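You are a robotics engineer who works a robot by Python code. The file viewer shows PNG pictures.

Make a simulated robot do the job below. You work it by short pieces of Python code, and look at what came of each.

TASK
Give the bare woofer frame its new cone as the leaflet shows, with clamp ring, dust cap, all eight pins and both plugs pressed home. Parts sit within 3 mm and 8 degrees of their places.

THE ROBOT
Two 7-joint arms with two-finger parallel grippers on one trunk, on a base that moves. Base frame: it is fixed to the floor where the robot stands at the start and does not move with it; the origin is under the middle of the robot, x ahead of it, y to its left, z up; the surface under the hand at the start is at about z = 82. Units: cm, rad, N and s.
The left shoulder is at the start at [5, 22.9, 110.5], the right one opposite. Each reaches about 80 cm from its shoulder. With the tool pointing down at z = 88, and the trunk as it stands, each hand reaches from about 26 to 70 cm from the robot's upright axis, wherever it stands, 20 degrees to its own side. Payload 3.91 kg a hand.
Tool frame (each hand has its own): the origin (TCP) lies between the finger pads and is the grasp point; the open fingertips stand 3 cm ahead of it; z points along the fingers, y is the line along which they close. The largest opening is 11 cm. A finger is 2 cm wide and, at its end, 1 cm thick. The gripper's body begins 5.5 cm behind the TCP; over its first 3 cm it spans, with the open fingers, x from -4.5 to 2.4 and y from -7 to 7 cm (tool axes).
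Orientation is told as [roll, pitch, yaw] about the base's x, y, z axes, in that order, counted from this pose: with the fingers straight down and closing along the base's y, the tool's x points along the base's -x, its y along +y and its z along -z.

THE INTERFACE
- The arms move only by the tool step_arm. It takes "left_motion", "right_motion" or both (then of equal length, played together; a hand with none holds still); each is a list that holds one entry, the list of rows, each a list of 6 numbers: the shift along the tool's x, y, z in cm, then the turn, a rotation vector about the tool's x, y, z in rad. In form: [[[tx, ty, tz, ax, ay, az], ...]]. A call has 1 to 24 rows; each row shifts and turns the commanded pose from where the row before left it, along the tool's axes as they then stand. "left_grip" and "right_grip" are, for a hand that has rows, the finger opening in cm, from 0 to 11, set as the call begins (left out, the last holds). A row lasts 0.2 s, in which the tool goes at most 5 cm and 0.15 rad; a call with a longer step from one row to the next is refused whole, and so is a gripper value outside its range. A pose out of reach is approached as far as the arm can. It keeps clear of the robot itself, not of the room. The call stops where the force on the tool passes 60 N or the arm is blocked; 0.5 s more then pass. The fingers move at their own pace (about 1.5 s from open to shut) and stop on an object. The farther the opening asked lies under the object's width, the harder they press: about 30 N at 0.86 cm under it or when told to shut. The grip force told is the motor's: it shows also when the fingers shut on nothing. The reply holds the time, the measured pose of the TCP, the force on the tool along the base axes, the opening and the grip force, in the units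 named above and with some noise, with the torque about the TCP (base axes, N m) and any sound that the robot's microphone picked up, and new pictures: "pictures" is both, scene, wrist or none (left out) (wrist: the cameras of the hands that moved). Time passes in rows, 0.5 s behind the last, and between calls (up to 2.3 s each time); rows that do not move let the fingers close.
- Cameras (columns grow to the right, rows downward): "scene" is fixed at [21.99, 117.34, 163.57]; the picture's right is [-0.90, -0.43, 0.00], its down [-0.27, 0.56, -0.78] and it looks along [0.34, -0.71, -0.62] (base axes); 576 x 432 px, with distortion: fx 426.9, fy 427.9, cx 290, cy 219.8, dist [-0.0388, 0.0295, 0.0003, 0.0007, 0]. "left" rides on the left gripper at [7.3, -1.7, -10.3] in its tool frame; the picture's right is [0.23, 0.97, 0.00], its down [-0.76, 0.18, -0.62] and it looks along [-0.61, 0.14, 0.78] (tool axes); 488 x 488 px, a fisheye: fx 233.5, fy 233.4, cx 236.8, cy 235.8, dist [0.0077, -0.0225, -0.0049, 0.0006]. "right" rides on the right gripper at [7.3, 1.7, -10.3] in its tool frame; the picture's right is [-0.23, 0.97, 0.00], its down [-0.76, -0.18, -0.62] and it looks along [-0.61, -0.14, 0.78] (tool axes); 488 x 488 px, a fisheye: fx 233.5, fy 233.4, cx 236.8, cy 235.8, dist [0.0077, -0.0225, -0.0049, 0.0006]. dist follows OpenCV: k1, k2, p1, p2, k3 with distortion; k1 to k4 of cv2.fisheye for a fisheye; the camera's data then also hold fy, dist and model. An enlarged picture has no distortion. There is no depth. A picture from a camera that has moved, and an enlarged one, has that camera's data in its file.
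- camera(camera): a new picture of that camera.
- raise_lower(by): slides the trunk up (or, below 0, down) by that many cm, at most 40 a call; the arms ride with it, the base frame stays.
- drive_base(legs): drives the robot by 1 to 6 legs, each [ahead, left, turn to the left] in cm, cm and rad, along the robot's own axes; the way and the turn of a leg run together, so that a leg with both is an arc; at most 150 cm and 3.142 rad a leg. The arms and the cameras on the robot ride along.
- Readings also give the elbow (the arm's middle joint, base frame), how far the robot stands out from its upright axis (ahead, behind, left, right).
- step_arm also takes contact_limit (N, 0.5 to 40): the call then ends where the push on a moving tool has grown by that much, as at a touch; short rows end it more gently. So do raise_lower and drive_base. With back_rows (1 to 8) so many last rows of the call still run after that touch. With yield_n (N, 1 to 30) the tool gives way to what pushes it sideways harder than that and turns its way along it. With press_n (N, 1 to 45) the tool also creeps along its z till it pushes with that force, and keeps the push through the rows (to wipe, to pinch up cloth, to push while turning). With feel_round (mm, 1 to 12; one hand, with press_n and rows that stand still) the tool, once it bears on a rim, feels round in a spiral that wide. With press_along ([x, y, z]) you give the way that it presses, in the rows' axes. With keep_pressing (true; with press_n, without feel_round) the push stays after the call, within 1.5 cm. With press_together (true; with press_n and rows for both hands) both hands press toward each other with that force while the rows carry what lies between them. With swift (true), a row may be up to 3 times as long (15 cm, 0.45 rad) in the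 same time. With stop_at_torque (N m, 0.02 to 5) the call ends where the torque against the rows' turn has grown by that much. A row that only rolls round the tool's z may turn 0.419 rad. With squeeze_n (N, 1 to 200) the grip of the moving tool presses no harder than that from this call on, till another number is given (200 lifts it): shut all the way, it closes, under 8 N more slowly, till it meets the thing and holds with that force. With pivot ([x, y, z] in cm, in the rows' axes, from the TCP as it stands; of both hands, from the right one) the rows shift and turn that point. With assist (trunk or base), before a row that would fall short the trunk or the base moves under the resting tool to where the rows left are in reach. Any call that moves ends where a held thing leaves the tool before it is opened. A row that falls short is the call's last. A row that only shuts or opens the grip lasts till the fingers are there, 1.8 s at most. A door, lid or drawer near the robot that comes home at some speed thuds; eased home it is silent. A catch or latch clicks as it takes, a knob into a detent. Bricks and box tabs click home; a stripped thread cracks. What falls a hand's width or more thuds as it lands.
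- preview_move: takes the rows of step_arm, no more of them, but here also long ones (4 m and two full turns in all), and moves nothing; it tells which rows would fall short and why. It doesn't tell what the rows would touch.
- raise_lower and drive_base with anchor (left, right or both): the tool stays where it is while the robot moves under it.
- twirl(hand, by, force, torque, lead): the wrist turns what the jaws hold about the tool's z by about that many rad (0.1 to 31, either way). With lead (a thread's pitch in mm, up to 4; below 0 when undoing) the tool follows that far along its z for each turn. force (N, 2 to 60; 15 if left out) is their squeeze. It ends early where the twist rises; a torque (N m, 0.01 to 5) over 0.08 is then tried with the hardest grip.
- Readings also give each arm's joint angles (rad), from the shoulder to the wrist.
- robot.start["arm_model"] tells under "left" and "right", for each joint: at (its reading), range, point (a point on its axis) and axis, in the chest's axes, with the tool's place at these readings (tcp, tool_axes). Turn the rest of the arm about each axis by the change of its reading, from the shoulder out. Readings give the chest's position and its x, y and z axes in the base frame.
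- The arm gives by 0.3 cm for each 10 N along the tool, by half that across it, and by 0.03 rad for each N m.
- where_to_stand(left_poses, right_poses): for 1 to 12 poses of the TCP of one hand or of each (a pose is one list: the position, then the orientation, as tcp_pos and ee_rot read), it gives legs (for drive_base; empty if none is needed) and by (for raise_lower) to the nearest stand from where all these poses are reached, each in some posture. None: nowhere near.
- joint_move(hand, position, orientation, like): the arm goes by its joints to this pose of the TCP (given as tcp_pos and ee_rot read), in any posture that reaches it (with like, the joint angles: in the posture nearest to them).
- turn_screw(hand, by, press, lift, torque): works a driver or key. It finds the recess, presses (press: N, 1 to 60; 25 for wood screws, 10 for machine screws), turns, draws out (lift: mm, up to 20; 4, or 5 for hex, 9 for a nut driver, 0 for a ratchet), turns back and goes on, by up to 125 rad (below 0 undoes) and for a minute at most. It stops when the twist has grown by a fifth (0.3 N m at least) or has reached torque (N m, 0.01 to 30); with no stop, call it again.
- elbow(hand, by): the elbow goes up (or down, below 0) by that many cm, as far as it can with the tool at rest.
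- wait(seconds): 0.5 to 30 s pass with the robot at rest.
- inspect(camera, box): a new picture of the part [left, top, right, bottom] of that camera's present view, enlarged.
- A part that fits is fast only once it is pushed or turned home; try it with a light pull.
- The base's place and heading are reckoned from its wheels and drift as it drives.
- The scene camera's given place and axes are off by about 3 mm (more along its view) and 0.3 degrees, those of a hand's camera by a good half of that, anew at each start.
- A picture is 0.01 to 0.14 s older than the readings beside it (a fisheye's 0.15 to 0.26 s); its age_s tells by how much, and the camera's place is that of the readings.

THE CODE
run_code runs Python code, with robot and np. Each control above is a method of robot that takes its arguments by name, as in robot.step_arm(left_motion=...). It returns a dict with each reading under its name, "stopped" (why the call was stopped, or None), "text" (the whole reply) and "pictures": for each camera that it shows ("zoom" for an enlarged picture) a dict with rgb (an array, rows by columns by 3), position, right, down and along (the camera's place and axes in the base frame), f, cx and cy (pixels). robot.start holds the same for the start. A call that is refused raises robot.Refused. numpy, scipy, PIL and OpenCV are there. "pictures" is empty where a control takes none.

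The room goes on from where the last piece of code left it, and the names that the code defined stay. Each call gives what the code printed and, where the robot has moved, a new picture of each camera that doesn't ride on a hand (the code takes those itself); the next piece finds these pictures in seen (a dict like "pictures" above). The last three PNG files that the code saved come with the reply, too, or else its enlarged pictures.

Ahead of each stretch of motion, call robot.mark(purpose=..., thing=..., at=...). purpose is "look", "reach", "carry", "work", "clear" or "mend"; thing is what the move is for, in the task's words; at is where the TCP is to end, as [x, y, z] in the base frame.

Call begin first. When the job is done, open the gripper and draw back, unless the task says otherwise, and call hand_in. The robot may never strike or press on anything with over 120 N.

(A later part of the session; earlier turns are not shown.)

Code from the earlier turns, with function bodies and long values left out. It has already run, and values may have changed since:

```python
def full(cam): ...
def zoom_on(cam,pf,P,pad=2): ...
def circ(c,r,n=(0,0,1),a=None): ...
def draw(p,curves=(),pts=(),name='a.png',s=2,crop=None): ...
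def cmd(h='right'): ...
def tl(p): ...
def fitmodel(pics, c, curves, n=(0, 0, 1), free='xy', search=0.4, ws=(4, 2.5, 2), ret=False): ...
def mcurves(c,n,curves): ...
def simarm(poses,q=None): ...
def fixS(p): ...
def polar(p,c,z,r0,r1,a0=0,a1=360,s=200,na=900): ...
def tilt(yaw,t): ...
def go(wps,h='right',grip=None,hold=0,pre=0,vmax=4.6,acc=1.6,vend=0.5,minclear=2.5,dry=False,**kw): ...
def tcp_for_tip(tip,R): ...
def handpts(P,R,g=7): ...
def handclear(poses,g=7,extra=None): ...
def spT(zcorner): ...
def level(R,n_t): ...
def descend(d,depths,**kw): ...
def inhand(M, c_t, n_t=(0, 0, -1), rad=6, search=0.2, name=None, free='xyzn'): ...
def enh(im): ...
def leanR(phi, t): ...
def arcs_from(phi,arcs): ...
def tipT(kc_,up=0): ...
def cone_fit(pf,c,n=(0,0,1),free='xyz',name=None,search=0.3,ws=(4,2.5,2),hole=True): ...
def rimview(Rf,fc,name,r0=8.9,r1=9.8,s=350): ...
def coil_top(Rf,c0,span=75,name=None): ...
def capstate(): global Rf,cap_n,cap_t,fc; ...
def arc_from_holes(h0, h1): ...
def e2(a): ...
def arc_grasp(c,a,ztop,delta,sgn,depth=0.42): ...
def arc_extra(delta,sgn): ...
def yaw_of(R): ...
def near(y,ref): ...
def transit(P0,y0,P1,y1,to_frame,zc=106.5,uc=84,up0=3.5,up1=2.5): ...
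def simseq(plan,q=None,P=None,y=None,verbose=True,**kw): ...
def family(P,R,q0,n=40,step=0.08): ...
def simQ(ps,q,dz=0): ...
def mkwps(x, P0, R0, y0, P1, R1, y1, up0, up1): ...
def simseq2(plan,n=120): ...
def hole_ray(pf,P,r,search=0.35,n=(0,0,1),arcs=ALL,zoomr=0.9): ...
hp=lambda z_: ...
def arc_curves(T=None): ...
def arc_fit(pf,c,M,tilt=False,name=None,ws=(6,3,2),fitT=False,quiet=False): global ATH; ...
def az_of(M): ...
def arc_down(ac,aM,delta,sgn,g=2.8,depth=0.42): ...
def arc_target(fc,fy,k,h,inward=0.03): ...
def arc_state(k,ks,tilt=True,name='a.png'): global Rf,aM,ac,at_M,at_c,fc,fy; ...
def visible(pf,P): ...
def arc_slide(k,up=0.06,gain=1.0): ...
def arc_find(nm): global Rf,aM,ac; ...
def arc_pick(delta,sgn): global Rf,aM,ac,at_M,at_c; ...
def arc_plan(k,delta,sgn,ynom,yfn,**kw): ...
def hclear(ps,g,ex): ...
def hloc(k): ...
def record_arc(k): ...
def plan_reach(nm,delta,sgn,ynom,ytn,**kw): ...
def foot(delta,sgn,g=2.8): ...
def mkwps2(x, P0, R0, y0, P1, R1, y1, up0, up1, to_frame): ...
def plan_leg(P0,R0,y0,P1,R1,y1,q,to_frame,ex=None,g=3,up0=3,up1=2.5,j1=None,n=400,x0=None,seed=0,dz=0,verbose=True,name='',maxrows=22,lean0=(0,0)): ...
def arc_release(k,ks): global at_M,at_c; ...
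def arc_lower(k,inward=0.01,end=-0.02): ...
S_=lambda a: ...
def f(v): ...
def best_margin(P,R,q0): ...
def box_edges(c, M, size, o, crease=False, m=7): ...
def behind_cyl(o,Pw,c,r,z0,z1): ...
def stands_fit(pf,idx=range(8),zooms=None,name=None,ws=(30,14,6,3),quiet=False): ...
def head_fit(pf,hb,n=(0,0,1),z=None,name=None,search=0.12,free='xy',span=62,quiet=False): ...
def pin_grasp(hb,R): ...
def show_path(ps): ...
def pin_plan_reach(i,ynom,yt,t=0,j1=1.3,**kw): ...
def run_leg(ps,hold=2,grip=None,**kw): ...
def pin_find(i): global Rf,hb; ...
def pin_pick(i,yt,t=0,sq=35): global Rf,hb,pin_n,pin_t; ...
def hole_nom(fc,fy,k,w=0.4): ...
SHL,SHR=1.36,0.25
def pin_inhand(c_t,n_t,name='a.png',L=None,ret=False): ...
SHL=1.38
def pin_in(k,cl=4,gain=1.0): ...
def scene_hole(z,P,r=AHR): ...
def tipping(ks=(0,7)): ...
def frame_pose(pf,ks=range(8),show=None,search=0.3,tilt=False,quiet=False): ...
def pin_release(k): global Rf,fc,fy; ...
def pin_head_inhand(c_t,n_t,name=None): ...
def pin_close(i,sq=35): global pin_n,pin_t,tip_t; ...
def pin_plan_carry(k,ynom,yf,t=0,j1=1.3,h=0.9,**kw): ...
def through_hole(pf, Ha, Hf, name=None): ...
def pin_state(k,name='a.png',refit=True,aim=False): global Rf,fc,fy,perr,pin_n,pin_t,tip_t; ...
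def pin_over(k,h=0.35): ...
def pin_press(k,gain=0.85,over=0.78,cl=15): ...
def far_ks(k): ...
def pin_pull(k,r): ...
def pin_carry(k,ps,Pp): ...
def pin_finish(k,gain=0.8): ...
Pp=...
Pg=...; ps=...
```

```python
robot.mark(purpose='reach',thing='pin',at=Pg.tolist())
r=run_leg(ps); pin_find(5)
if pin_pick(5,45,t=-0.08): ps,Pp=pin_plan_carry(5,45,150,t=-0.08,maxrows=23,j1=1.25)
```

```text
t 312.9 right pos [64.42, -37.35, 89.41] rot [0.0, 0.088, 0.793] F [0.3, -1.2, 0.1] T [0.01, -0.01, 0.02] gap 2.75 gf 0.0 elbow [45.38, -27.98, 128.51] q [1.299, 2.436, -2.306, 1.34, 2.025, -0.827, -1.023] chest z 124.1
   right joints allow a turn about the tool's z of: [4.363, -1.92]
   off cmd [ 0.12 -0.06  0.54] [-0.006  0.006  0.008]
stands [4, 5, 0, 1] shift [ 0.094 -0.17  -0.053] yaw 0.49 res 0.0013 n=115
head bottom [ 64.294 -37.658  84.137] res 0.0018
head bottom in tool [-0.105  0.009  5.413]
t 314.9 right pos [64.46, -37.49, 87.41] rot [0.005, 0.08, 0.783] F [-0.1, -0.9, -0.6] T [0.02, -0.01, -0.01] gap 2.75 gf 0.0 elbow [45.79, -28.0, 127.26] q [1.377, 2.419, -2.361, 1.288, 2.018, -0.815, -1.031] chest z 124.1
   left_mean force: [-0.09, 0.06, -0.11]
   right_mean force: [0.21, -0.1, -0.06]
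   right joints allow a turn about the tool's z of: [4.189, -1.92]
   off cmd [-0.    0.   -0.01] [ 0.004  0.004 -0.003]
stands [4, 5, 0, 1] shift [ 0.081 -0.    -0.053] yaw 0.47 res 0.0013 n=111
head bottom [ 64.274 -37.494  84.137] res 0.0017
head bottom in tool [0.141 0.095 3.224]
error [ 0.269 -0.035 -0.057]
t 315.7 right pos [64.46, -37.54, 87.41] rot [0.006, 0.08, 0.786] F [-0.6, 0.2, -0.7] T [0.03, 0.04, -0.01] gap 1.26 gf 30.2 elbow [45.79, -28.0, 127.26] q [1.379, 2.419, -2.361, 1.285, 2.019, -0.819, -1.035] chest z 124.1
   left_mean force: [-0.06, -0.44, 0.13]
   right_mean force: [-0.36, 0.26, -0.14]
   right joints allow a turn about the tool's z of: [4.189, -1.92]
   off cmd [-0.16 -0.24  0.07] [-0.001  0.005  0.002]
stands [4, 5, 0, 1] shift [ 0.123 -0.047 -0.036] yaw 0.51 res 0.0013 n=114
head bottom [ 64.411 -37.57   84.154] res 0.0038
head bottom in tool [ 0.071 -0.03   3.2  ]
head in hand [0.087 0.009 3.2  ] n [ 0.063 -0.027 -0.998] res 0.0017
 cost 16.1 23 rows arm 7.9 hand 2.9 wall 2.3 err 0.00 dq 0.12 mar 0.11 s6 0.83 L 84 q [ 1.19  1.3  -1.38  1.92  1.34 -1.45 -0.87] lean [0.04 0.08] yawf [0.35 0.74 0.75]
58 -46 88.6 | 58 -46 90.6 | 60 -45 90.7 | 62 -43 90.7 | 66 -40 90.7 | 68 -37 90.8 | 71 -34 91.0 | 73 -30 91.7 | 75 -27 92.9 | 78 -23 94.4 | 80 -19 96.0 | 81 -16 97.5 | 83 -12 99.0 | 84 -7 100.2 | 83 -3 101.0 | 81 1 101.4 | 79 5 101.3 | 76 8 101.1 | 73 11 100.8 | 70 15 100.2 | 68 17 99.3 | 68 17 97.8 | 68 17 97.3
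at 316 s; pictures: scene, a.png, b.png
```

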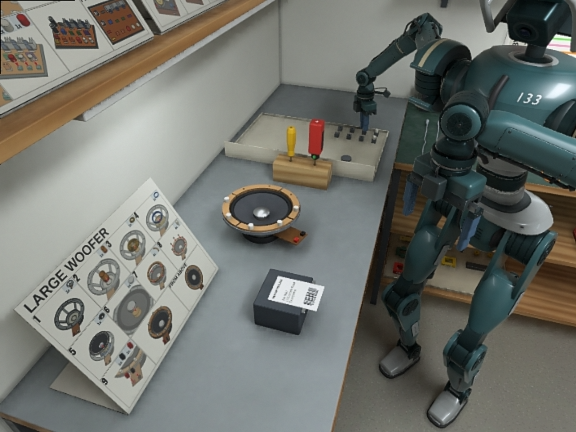

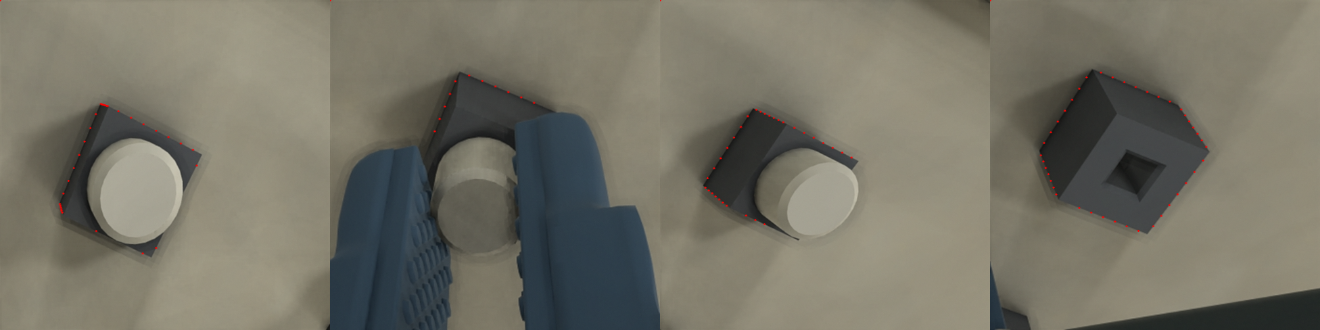

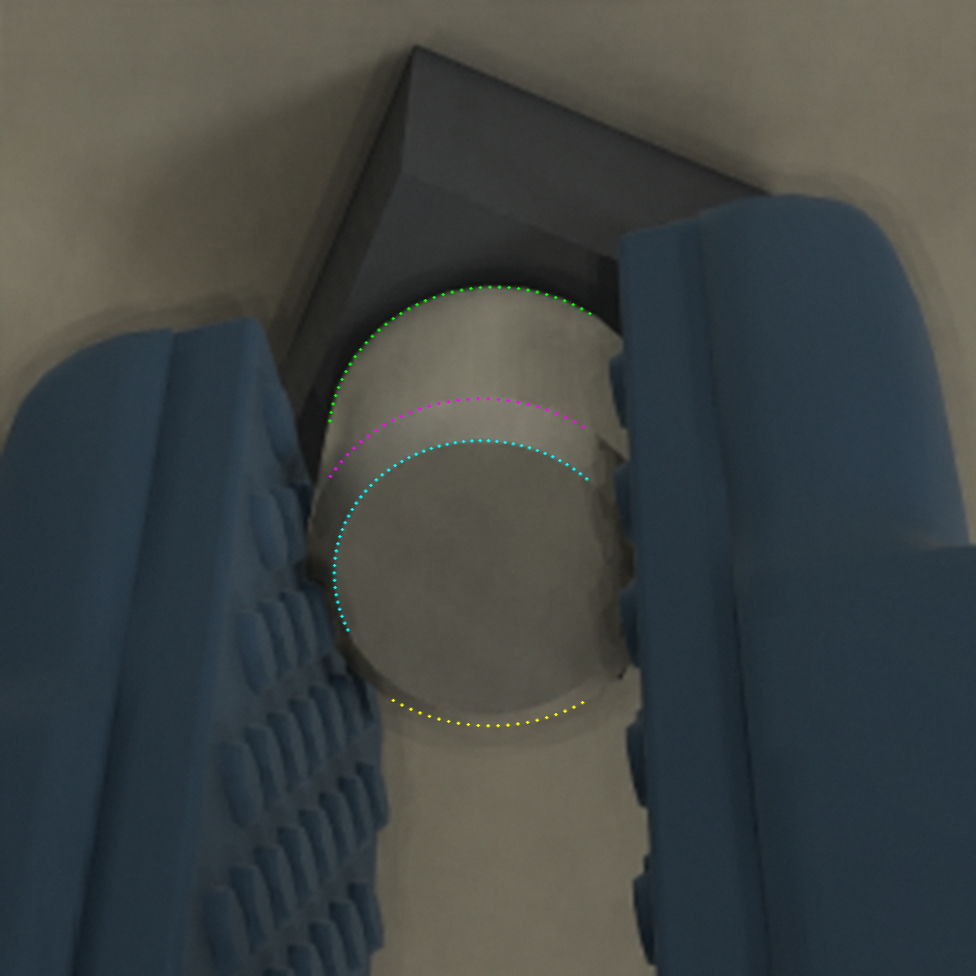

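```python
def pin_inhand(c_t,n_t,name='a.png'):
    L=SHL; pf=full('right'); zz=tl(zoom_on('right',tl(pf),np.vstack([circ(c_t+1.2*n_t,0.9,n_t),circ(c_t-1.6*n_t,0.5,n_t)])))
    Mh=[(0.70,0,((-45,-35),(15,68))),(0.70,1.08,((-45,45),)),(0.58,1.19,((-55,100),)),(0.70,1.08,((135,200),))]
    c,n,res=fitmodel(zz,c_t,Mh,n=n_t,free='xyn',search=0,ws=(7,4,2.5,2))
    sp=65 if n[0]<0.03 else 42; Mt=[(SHR,0,((-13-sp,-13+sp),))]
    tip,_,res2=fitmodel(zz,c-L*n,Mt,n=n,free='xy',search=0.04,ws=(3,2.5,2))
    n2=(c+0.6*n-tip)/np.linalg.norm(c+0.6*n-tip)
    if name: draw(zz,mcurves(c,n,Mh)+mcurves(tip,n,Mt),[],name)
    print('head',c.round(3),'n',n.round(3),'res %.4f'%res,'| tip',tip.round(3),'res %.4f'%res2,'n from tip',n2.round(3))
    if res2>0.003 or np.linalg.norm(n2-n)>0.02: print('  (tip not trusted)'); return c,n,c-L*n
    return c,n2,tip
pin_carry(5,ps,Pp); print(simarm([cmd()])[1])
```

```text
t 320.7 right pos [64.89, 26.45, 97.16] rot [-0.02, 0.066, 2.615] F [0.1, 0.3, -0.6] T [-0.02, 0.0, 0.01] gap 1.26 gf 29.9 elbow [66.67, -2.81, 120.86] q [1.225, 1.295, -1.435, 1.913, 1.353, -1.443, -0.871] chest z 124.3
   right joints allow a turn about the tool's z of: [3.84, -2.094]
   off cmd [ 0.03 -0.01 -0.11] [-0.007  0.001 -0.002]
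frame from [0, 6, 7] [70.168 35.016 -0.047] yaw -7.08  res 0.0063
head [0.085 0.006 3.2  ] n [ 0.063 -0.024 -0.998] res 0.0019 | tip [-0.002  0.04   4.576] res 0.0005 n from tip [ 0.063 -0.024 -0.998]
frame hole seen rel arc hole [0.033 0.044] rel model [-0.015  0.028] n 29 res 0.0010
arc hole rel frame hole [-0.033 -0.044] aim [-0.025  0.015  0.   ]
tip rel aim [-0.058  0.008  0.807] axis [0.    0.003 1.   ] head over arc 2.187
8.11776673804785
at 321 s; pictures: scene, c.png, a.png, b.png
```

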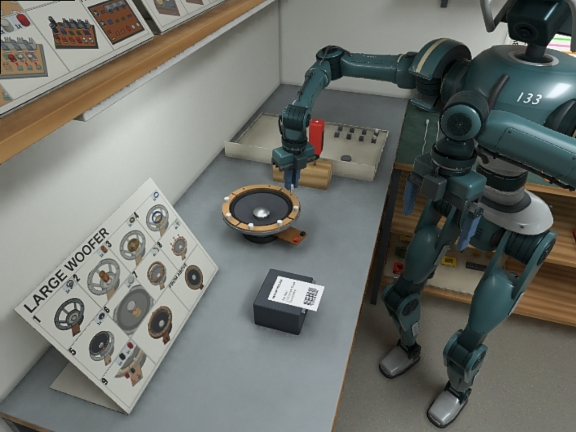

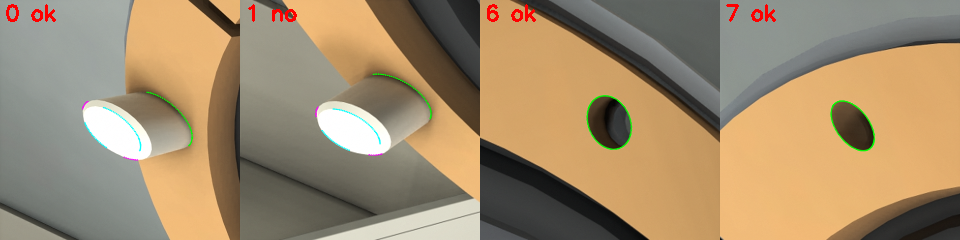

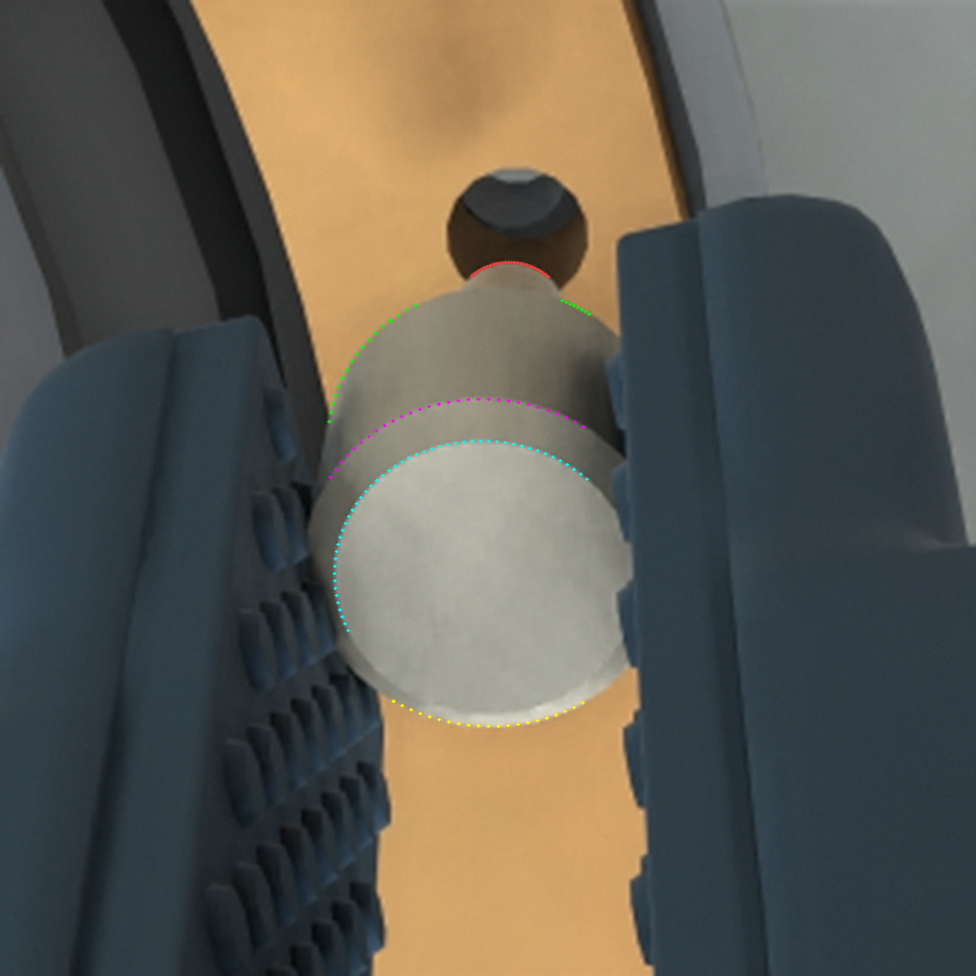

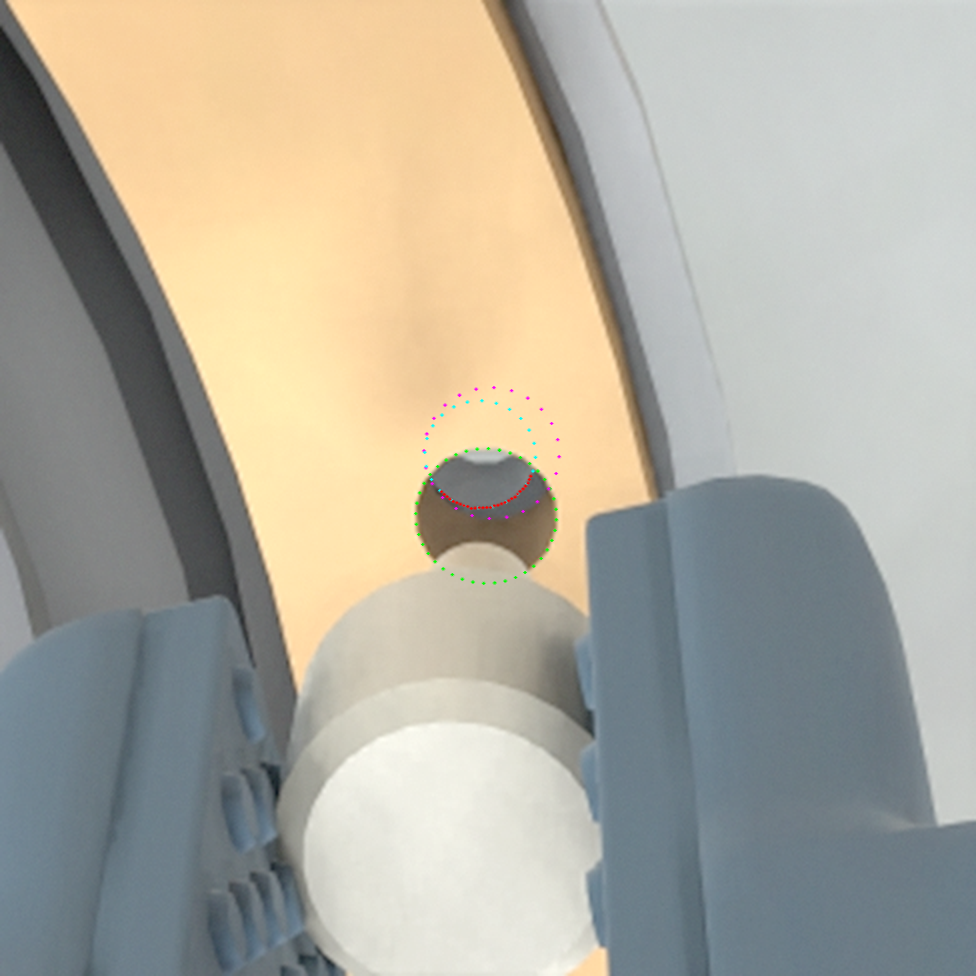

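```python
import inspect as _ins
if pin_finish(5,0.85): ps,Pg=pin_plan_reach(0,150,10,t=-0.12,j1=1.15,maxrows=23)
```

```text
t 324.6 right pos [64.95, 26.51, 94.84] rot [-0.019, 0.066, 2.615] F [-1.9, -2.0, 3.1] T [-0.01, 0.06, 0.0] gap 1.26 gf 30.4 elbow [66.63, -2.31, 120.32] q [1.18, 1.278, -1.449, 1.883, 1.323, -1.393, -0.873] chest z 124.2
   right joints allow a turn about the tool's z of: [3.84, -2.094]
   heard: snap
   stopped in row 14 (right hand): the force on the tool changed by as much as was asked; the commanded pose now lies on the row's line, as far along as the tool got
frame from [0, 1, 6, 7] [70.157 35.074 -0.046] yaw -7.22  res 0.0134
tip rel aim [ 0.002  0.03  -1.492] axis [0.003 0.004 1.   ] head over arc -0.112
t 325.8 right pos [65.12, 26.43, 94.88] rot [-0.019, 0.064, 2.615] F [-3.0, -2.1, -8.2] T [-0.07, 0.1, -0.02] gap 1.26 gf 30.0 elbow [66.55, -2.62, 120.38] q [1.18, 1.279, -1.447, 1.883, 1.325, -1.395, -0.874] chest z 124.2
   left_mean force: [0.32, 0.13, -0.2]
   right_mean force: [-2.35, -1.18, -8.32]
   right joints allow a turn about the tool's z of: [3.84, -2.094]
   off cmd [ 0.26 -0.02 -0.35] [-0.002 -0.002 -0.001]
frame from [0, 1, 6, 7] [70.135 35.067  0.003] yaw -6.94  res 0.0121
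tip rel aim [-0.017  0.015 -1.433] axis [0.005 0.006 1.   ] head over arc -0.054
HOLDS [-2.35, -1.18, -8.32] 0.059
t 327.6 right pos [65.13, 26.44, 94.88] rot [-0.017, 0.064, 2.615] F [0.0, 0.2, -0.4] T [0.0, 0.01, 0.0] gap 2.77 gf 0.0 elbow [66.55, -2.62, 120.38] q [1.18, 1.278, -1.447, 1.88, 1.326, -1.395, -0.876] chest z 124.3
   left_mean force: [-0.17, -0.18, 0.04]
   right_mean force: [-0.07, -0.08, -0.06]
   right joints allow a turn about the tool's z of: [3.84, -2.094]
   off cmd [ 0.26  0.03 -0.06] [-0.001 -0.002 -0.001]
frame from [0, 1, 6, 7] [70.11  35.064 -0.013] yaw -6.74  res 0.0120
head rel nominal (z assumed) [-0.016  0.033  0.   ]
 cost 19.2 23 rows arm 7.6 hand 2.8 wall 3.4 err 0.01 dq 0.12 mar 0.03 s6 0.69 L 84 q [ 1.16  2.48 -2.35  1.64  2.01 -0.69 -0.27] lean [0.02 0.02] yawf [0.28 0.42 0.72]
68 17 96.2 | 68 17 98.2 | 70 15 99.0 | 73 12 99.5 | 76 9 99.8 | 79 5 100.0 | 82 2 100.1 | 83 -3 100.0 | 84 -7 99.8 | 84 -11 99.6 | 83 -16 99.2 | 81 -19 98.8 | 78 -22 98.3 | 75 -25 97.6 | 71 -28 96.9 | 68 -31 96.2 | 64 -33 95.5 | 61 -36 94.7 | 57 -38 93.8 | 54 -40 92.5 | 53 -40 91.1 | 53 -40 89.4 | 53 -40 88.9
at 328 s; pictures: scene, c.png, a.png, b.png
```

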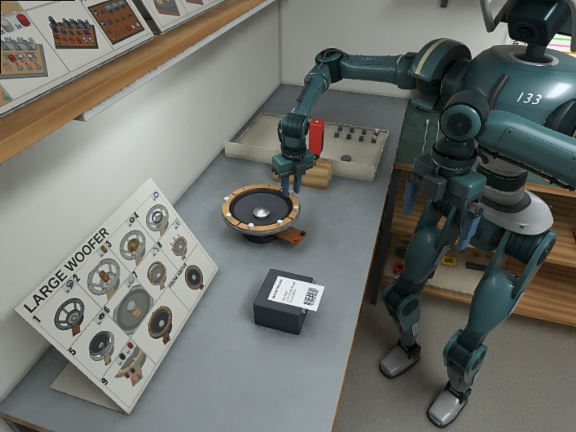

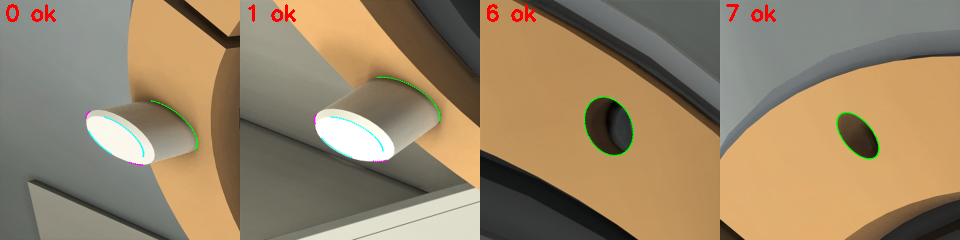

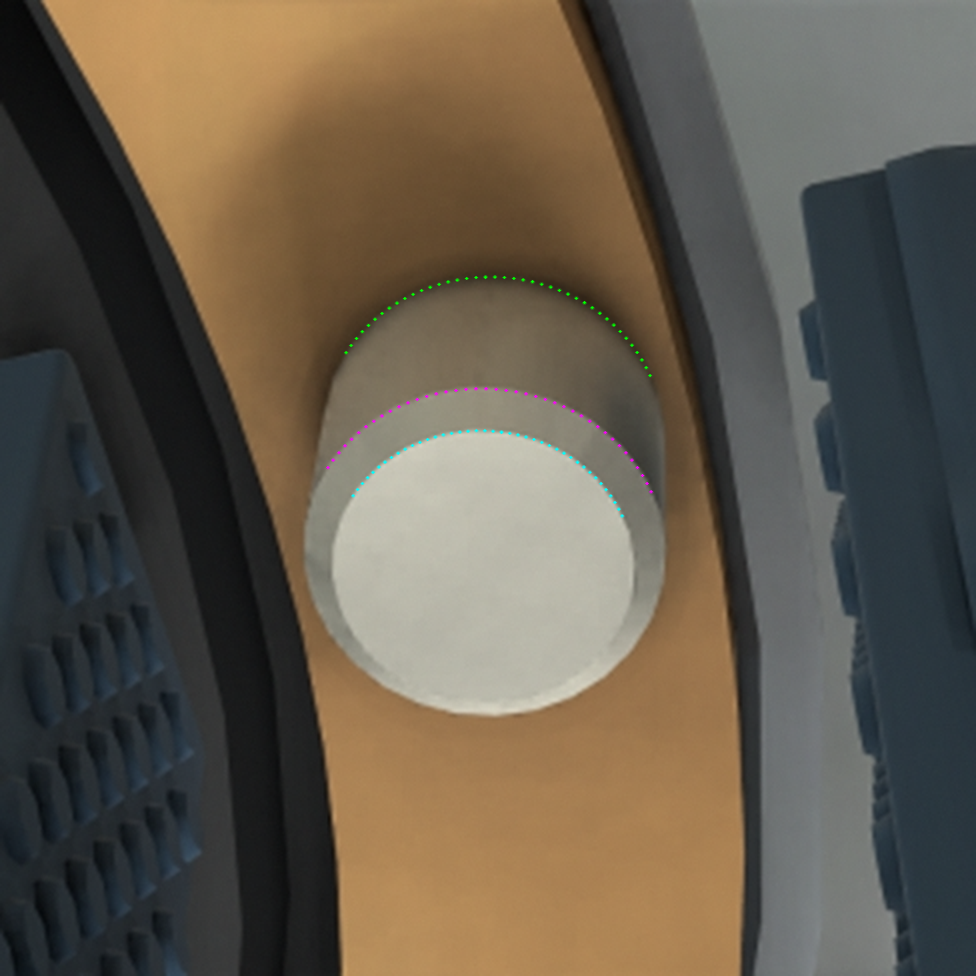

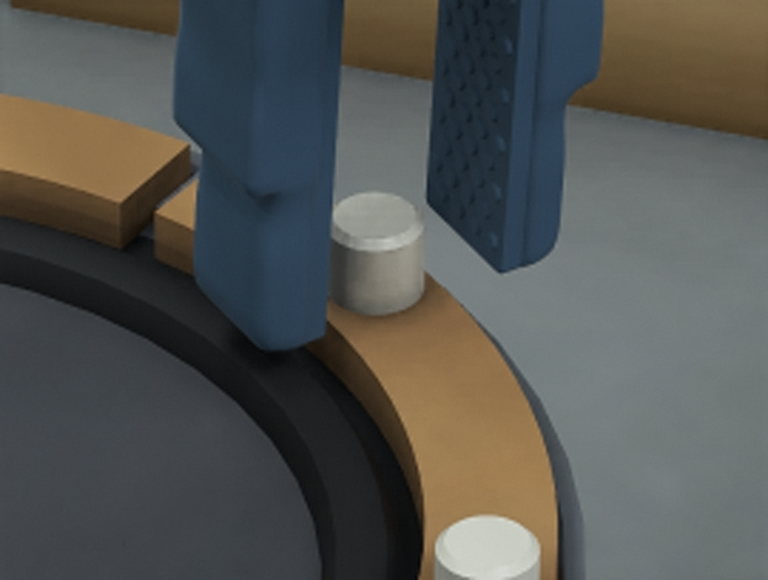

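```python
robot.mark(purpose='reach',thing='pin',at=Pg.tolist()); r=run_leg(ps); pin_find(0)
```

```text
t 332.6 right pos [58.82, -31.99, 88.96] rot [-0.001, 0.112, 0.172] F [-0.5, -0.3, -0.4] T [0.02, -0.03, 0.02] gap 2.77 gf 0.1 elbow [46.91, -26.25, 134.17] q [1.058, 2.4, -2.395, 1.642, 2.194, -0.579, -0.368] chest z 124.4
   right joints allow a turn about the tool's z of: [3.84, -2.793]
   off cmd [0.17 0.21 0.1 ] [ 0.    -0.008 -0.002]
stands [0, 4, 1] shift [ 0.035 -0.046 -0.064] yaw 0.63 res 0.0019 n=91
head bottom [ 58.359 -32.414  84.126] res 0.0018
head bottom in tool [-0.031 -0.394  4.696]
at 333 s; pictures: scene, a.png, b.png
```

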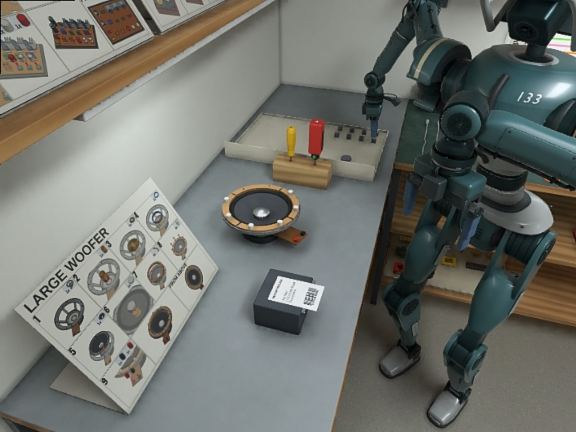

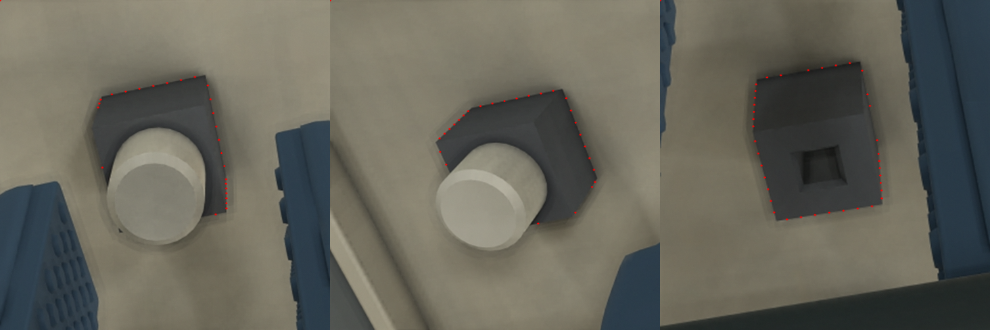

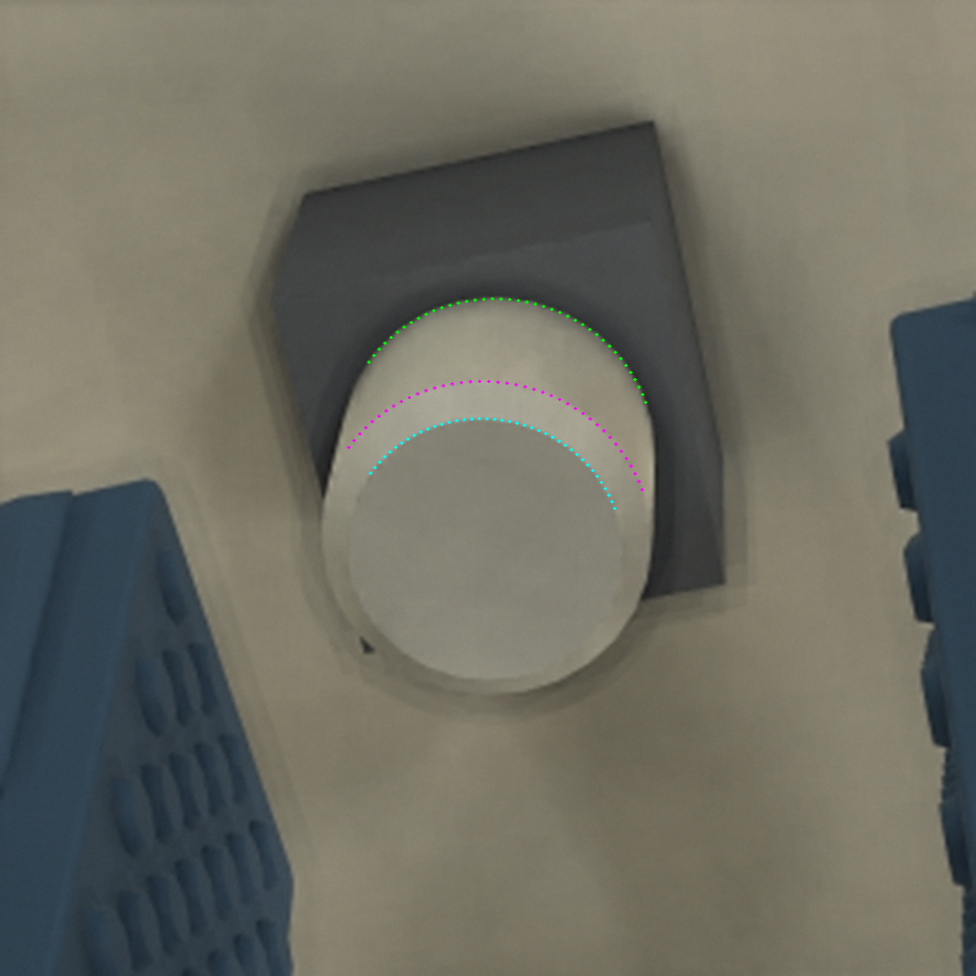

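```python
if pin_pick(0,10,t=-0.12): ps,Pp=pin_plan_carry(6,10,14,t=-0.12,maxrows=23,j1=1.25)
```

```text
t 334.5 right pos [58.63, -32.49, 87.51] rot [0.0, 0.121, 0.175] F [0.4, -0.4, -0.4] T [0.01, -0.03, -0.02] gap 2.77 gf 0.0 elbow [47.24, -26.36, 132.35] q [1.107, 2.375, -2.442, 1.6, 2.189, -0.576, -0.374] chest z 124.4
   left_mean force: [-0.23, 0.16, 0.16]
   right_mean force: [-0.26, 0.39, -0.18]
   right joints allow a turn about the tool's z of: [3.84, -2.793]
   off cmd [-0.08 -0.14  0.11] [-0.     0.001  0.   ]
stands [0, 4, 1] shift [ 0.069 -0.049 -0.102] yaw 0.49 res 0.0015 n=73
head bottom [ 58.398 -32.396  84.088] res 0.0019
head bottom in tool [-0.061  0.086  3.354]
error [0.026 0.075 0.033]
t 335.3 right pos [58.63, -32.48, 87.52] rot [0.0, 0.121, 0.175] F [0.3, 0.1, 0.3] T [0.0, 0.02, 0.01] gap 1.26 gf 30.3 elbow [47.11, -26.27, 132.56] q [1.105, 2.375, -2.44, 1.6, 2.189, -0.576, -0.374] chest z 124.4
   left_mean force: [-0.28, -0.21, -0.08]
   right_mean force: [-0.14, 0.01, 0.16]
   right joints allow a turn about the tool's z of: [3.84, -2.793]
   off cmd [-0.11 -0.07  0.09] [0.002 0.003 0.002]
stands [4] shift [ 0.049 -0.042 -0.078] yaw 0.57 res 0.0005 n=27
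head bottom [ 58.421 -32.511  84.112] res 0.0031
head bottom in tool [-0.063 -0.032  3.339]
head in hand [-0.06   0.049  3.339] n [ 0.117 -0.066 -0.991] res 0.0019
 cost 15.3 21 rows arm 7.2 hand 4.5 wall 2.0 err 0.01 dq 0.13 mar 0.15 s6 0.59 L 79 q [ 1.18  1.24 -1.32  1.49  1.53 -1.55  1.11] lean [0.07 0.11] yawf [0.43 0.46 0.85]
53 -41 88.7 | 54 -40 90.6 | 58 -39 90.5 | 62 -37 90.4 | 66 -36 90.3 | 70 -34 90.2 | 74 -31 90.2 | 77 -28 90.6 | 80 -25 91.7 | 82 -22 93.2 | 84 -18 94.7 | 85 -14 95.9 | 85 -10 96.7 | 84 -5 97.5 | 83 -1 98.0 | 82 3 98.4 | 80 7 98.7 | 78 11 99.0 | 76 14 99.2 | 76 15 97.9 | 76 15 97.4
at 335 s; pictures: scene, a.png, b.png
```

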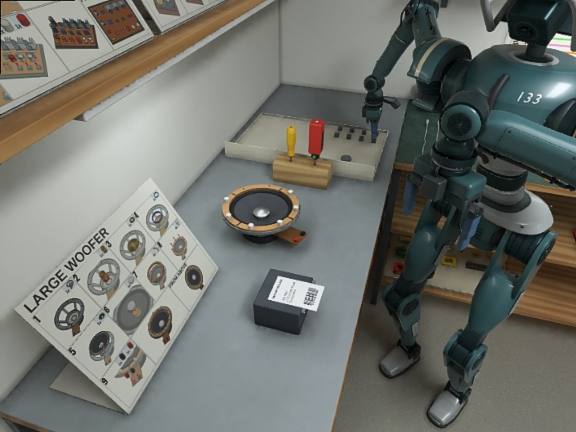

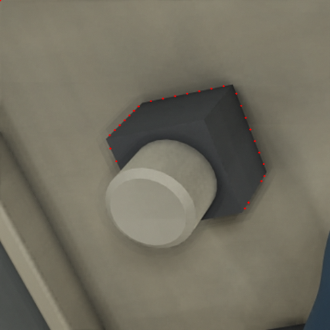

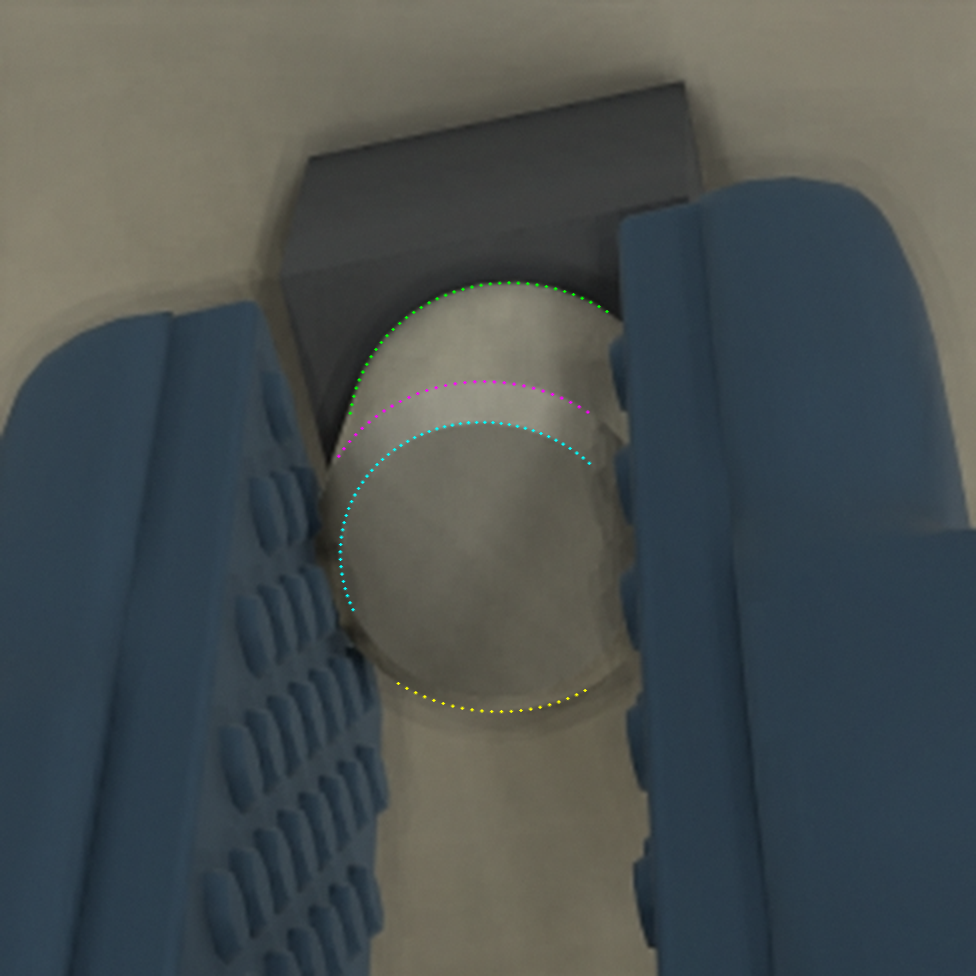

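```python
pin_carry(6,ps,Pp)
```

```text
t 340.0 right pos [73.04, 25.63, 97.55] rot [-0.06, 0.121, 0.236] F [0.1, 0.9, 0.4] T [0.0, 0.02, 0.01] gap 1.26 gf 30.1 elbow [66.75, -1.51, 120.26] q [1.204, 1.243, -1.337, 1.492, 1.546, -1.555, 1.11] chest z 124.2
   left_mean force: [0.06, -0.17, -0.34]
   right_mean force: [0.14, 0.36, -0.3]
   right joints allow a turn about the tool's z of: [1.745, -4.014]
   off cmd [-0.08 -0.05  0.15] [ 0.005  0.005 -0.001]
frame from [2, 3, 4, 5] [70.246 35.016 -0.06 ] yaw -6.81  res 0.0188
head [-0.023  0.045  3.339] n [ 0.088 -0.061 -0.994] res 0.0021 | tip [-0.157  0.12   4.711] res 0.0007 n from tip [ 0.094 -0.057 -0.994]
frame hole seen rel arc hole [-0.076 -0.012] rel model [0.005 0.02 ] n 22 res 0.0082
  (frame hole not trusted)
arc hole rel frame hole [0.081 0.033] aim [0.024 0.01  0.   ]
tip rel aim [-0.266 -0.034  1.186] axis [0.021 0.01  1.   ] head over arc 2.566
t 340.9 right pos [73.12, 25.55, 96.77] rot [-0.054, 0.095, 0.237] F [-0.8, -1.0, -1.0] T [0.03, 0.02, -0.01] gap 1.26 gf 30.2 elbow [66.49, -1.72, 120.32] q [1.185, 1.251, -1.342, 1.506, 1.524, -1.515, 1.117] chest z 124.2
   left_mean force: [0.24, 0.21, -0.04]
   right_mean force: [0.04, 0.22, -0.16]
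   right joints allow a turn about the tool's z of: [1.745, -4.014]
   off cmd [-0.13  0.03 -0.02] [0.003 0.001 0.001]
frame from [2, 3, 4, 5] [70.252 35.123 -0.076] yaw -6.75  res 0.0181
head [-0.023  0.045  3.339] n [ 0.088 -0.06  -0.994] res 0.0019 | tip [-0.157  0.119  4.711] res 0.0005 n from tip [ 0.094 -0.056 -0.994]
tip rel aim [ 0.03  -0.123  0.317] axis [-0.    -0.001  1.   ] head over arc 1.698
at 341 s; pictures: scene, b.png, c.png, a.png
```

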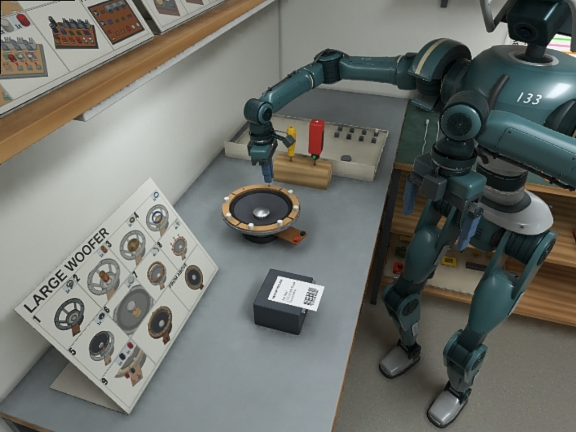

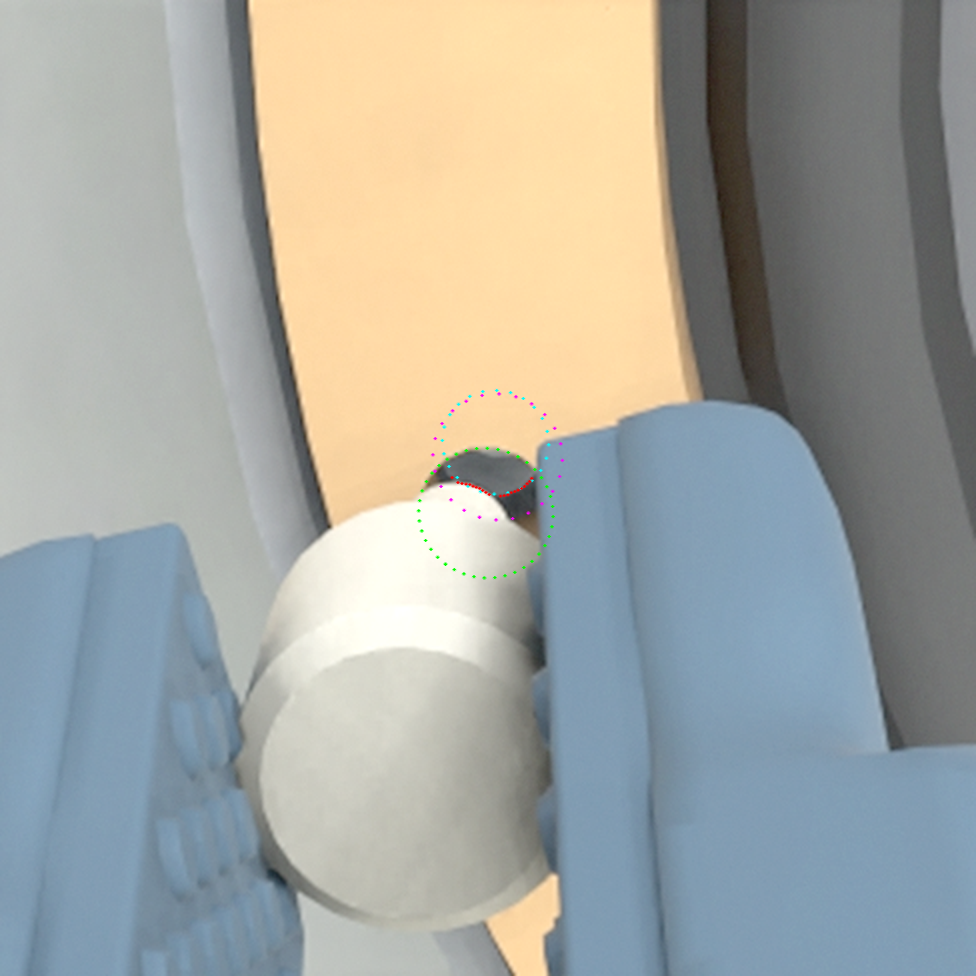

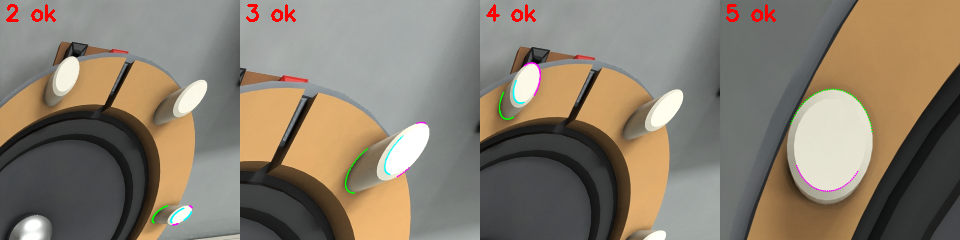

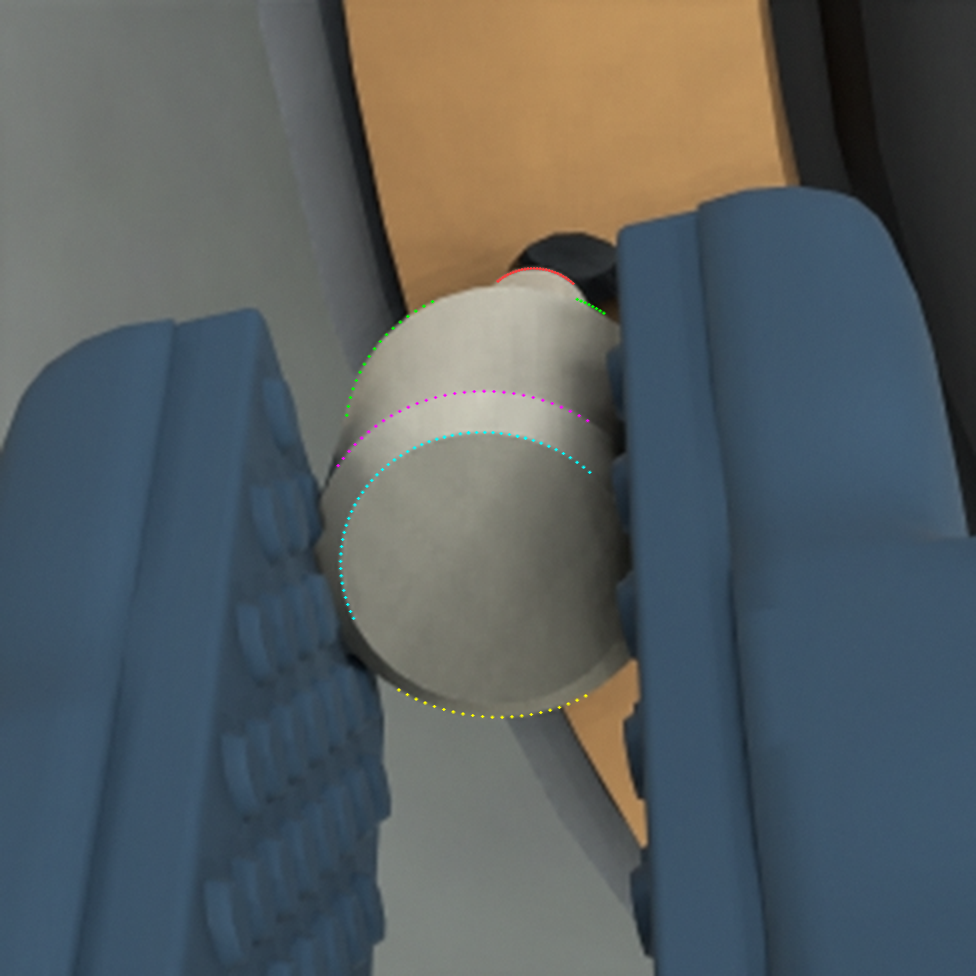

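```python
if pin_finish(6,0.9): ps,Pg=pin_plan_reach(4,14,10,t=-0.12,j1=1.29,maxrows=23)
```

```text
t 343.7 right pos [73.07, 25.67, 95.18] rot [-0.052, 0.094, 0.237] F [-1.4, -1.4, 13.8] T [-0.03, 0.1, 0.04] gap 1.26 gf 29.8 elbow [66.64, -1.16, 119.61] q [1.15, 1.236, -1.347, 1.482, 1.515, -1.471, 1.108] chest z 124.2
   left_mean force: [0.13, 0.16, 0.58]
   right_mean force: [-1.46, -1.88, 13.92]
   right joints allow a turn about the tool's z of: [1.745, -4.014]
   heard: snap
   off cmd [-0.19  0.06  0.91] [0.003 0.001 0.   ]
frame from [2, 4, 5] [70.245 35.086 -0.027] yaw -6.73  res 0.0133
tip rel aim [-0.02   0.016 -1.443] axis [ 0.    -0.006  1.   ] head over arc -0.062
t 345.1 right pos [73.07, 25.68, 95.19] rot [-0.052, 0.098, 0.239] F [-0.9, 2.5, -7.1] T [0.14, 0.03, -0.03] gap 1.26 gf 30.7 elbow [66.96, -1.44, 119.55] q [1.15, 1.239, -1.346, 1.491, 1.515, -1.477, 1.112] chest z 124.2
   left_mean force: [0.24, -0.31, -0.05]
   right_mean force: [-0.97, 1.84, -6.58]
   right joints allow a turn about the tool's z of: [1.745, -4.014]
   off cmd [-0.17  0.1  -0.86] [-0.003  0.004  0.003]
frame from [2, 4, 5] [70.229 35.089 -0.081] yaw -6.71  res 0.0170
tip rel aim [-0.009  0.005 -1.376] axis [ 0.002 -0.004  1.   ] head over arc 0.005
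HOLDS [-0.97, 1.84, -6.58] 0.067
t 346.5 right pos [73.05, 25.66, 95.2] rot [-0.052, 0.098, 0.237] F [0.0, 0.5, 0.0] T [0.01, 0.01, -0.02] gap 2.78 gf 0.1 elbow [66.96, -1.44, 119.55] q [1.148, 1.237, -1.344, 1.487, 1.515, -1.477, 1.11] chest z 124.2
   left_mean force: [0.16, 0.01, 0.02]
   right_mean force: [-0.18, 0.0, -0.19]
   right joints allow a turn about the tool's z of: [1.745, -4.014]
   off cmd [-0.19  0.08  0.15] [-0.     0.003 -0.002]
frame from [2, 4, 5] [70.234 35.096 -0.033] yaw -6.72  res 0.0120
head rel nominal (z assumed) [0.002 0.015 0.   ]
 cost 15.5 21 rows arm 7.1 hand 2.8 wall 2.0 err 0.02 dq 0.13 mar 0.12 s6 0.74 L 81 q [ 1.21  2.43 -2.44  1.38  2.25 -0.74 -0.57] lean [0.05 0.06] yawf [0.59 0.7  0.88]
76 15 96.3 | 77 14 98.2 | 79 10 98.4 | 81 6 98.5 | 83 2 98.3 | 84 -2 98.0 | 84 -7 97.5 | 84 -11 96.8 | 82 -15 95.5 | 80 -19 93.8 | 78 -22 92.1 | 75 -26 90.5 | 73 -29 89.3 | 70 -32 88.6 | 67 -36 88.7 | 64 -39 89.1 | 60 -41 89.7 | 57 -44 90.3 | 54 -46 90.8 | 53 -46 89.3 | 53 -46 88.9
at 347 s; pictures: scene, c.png, a.png, b.png
```

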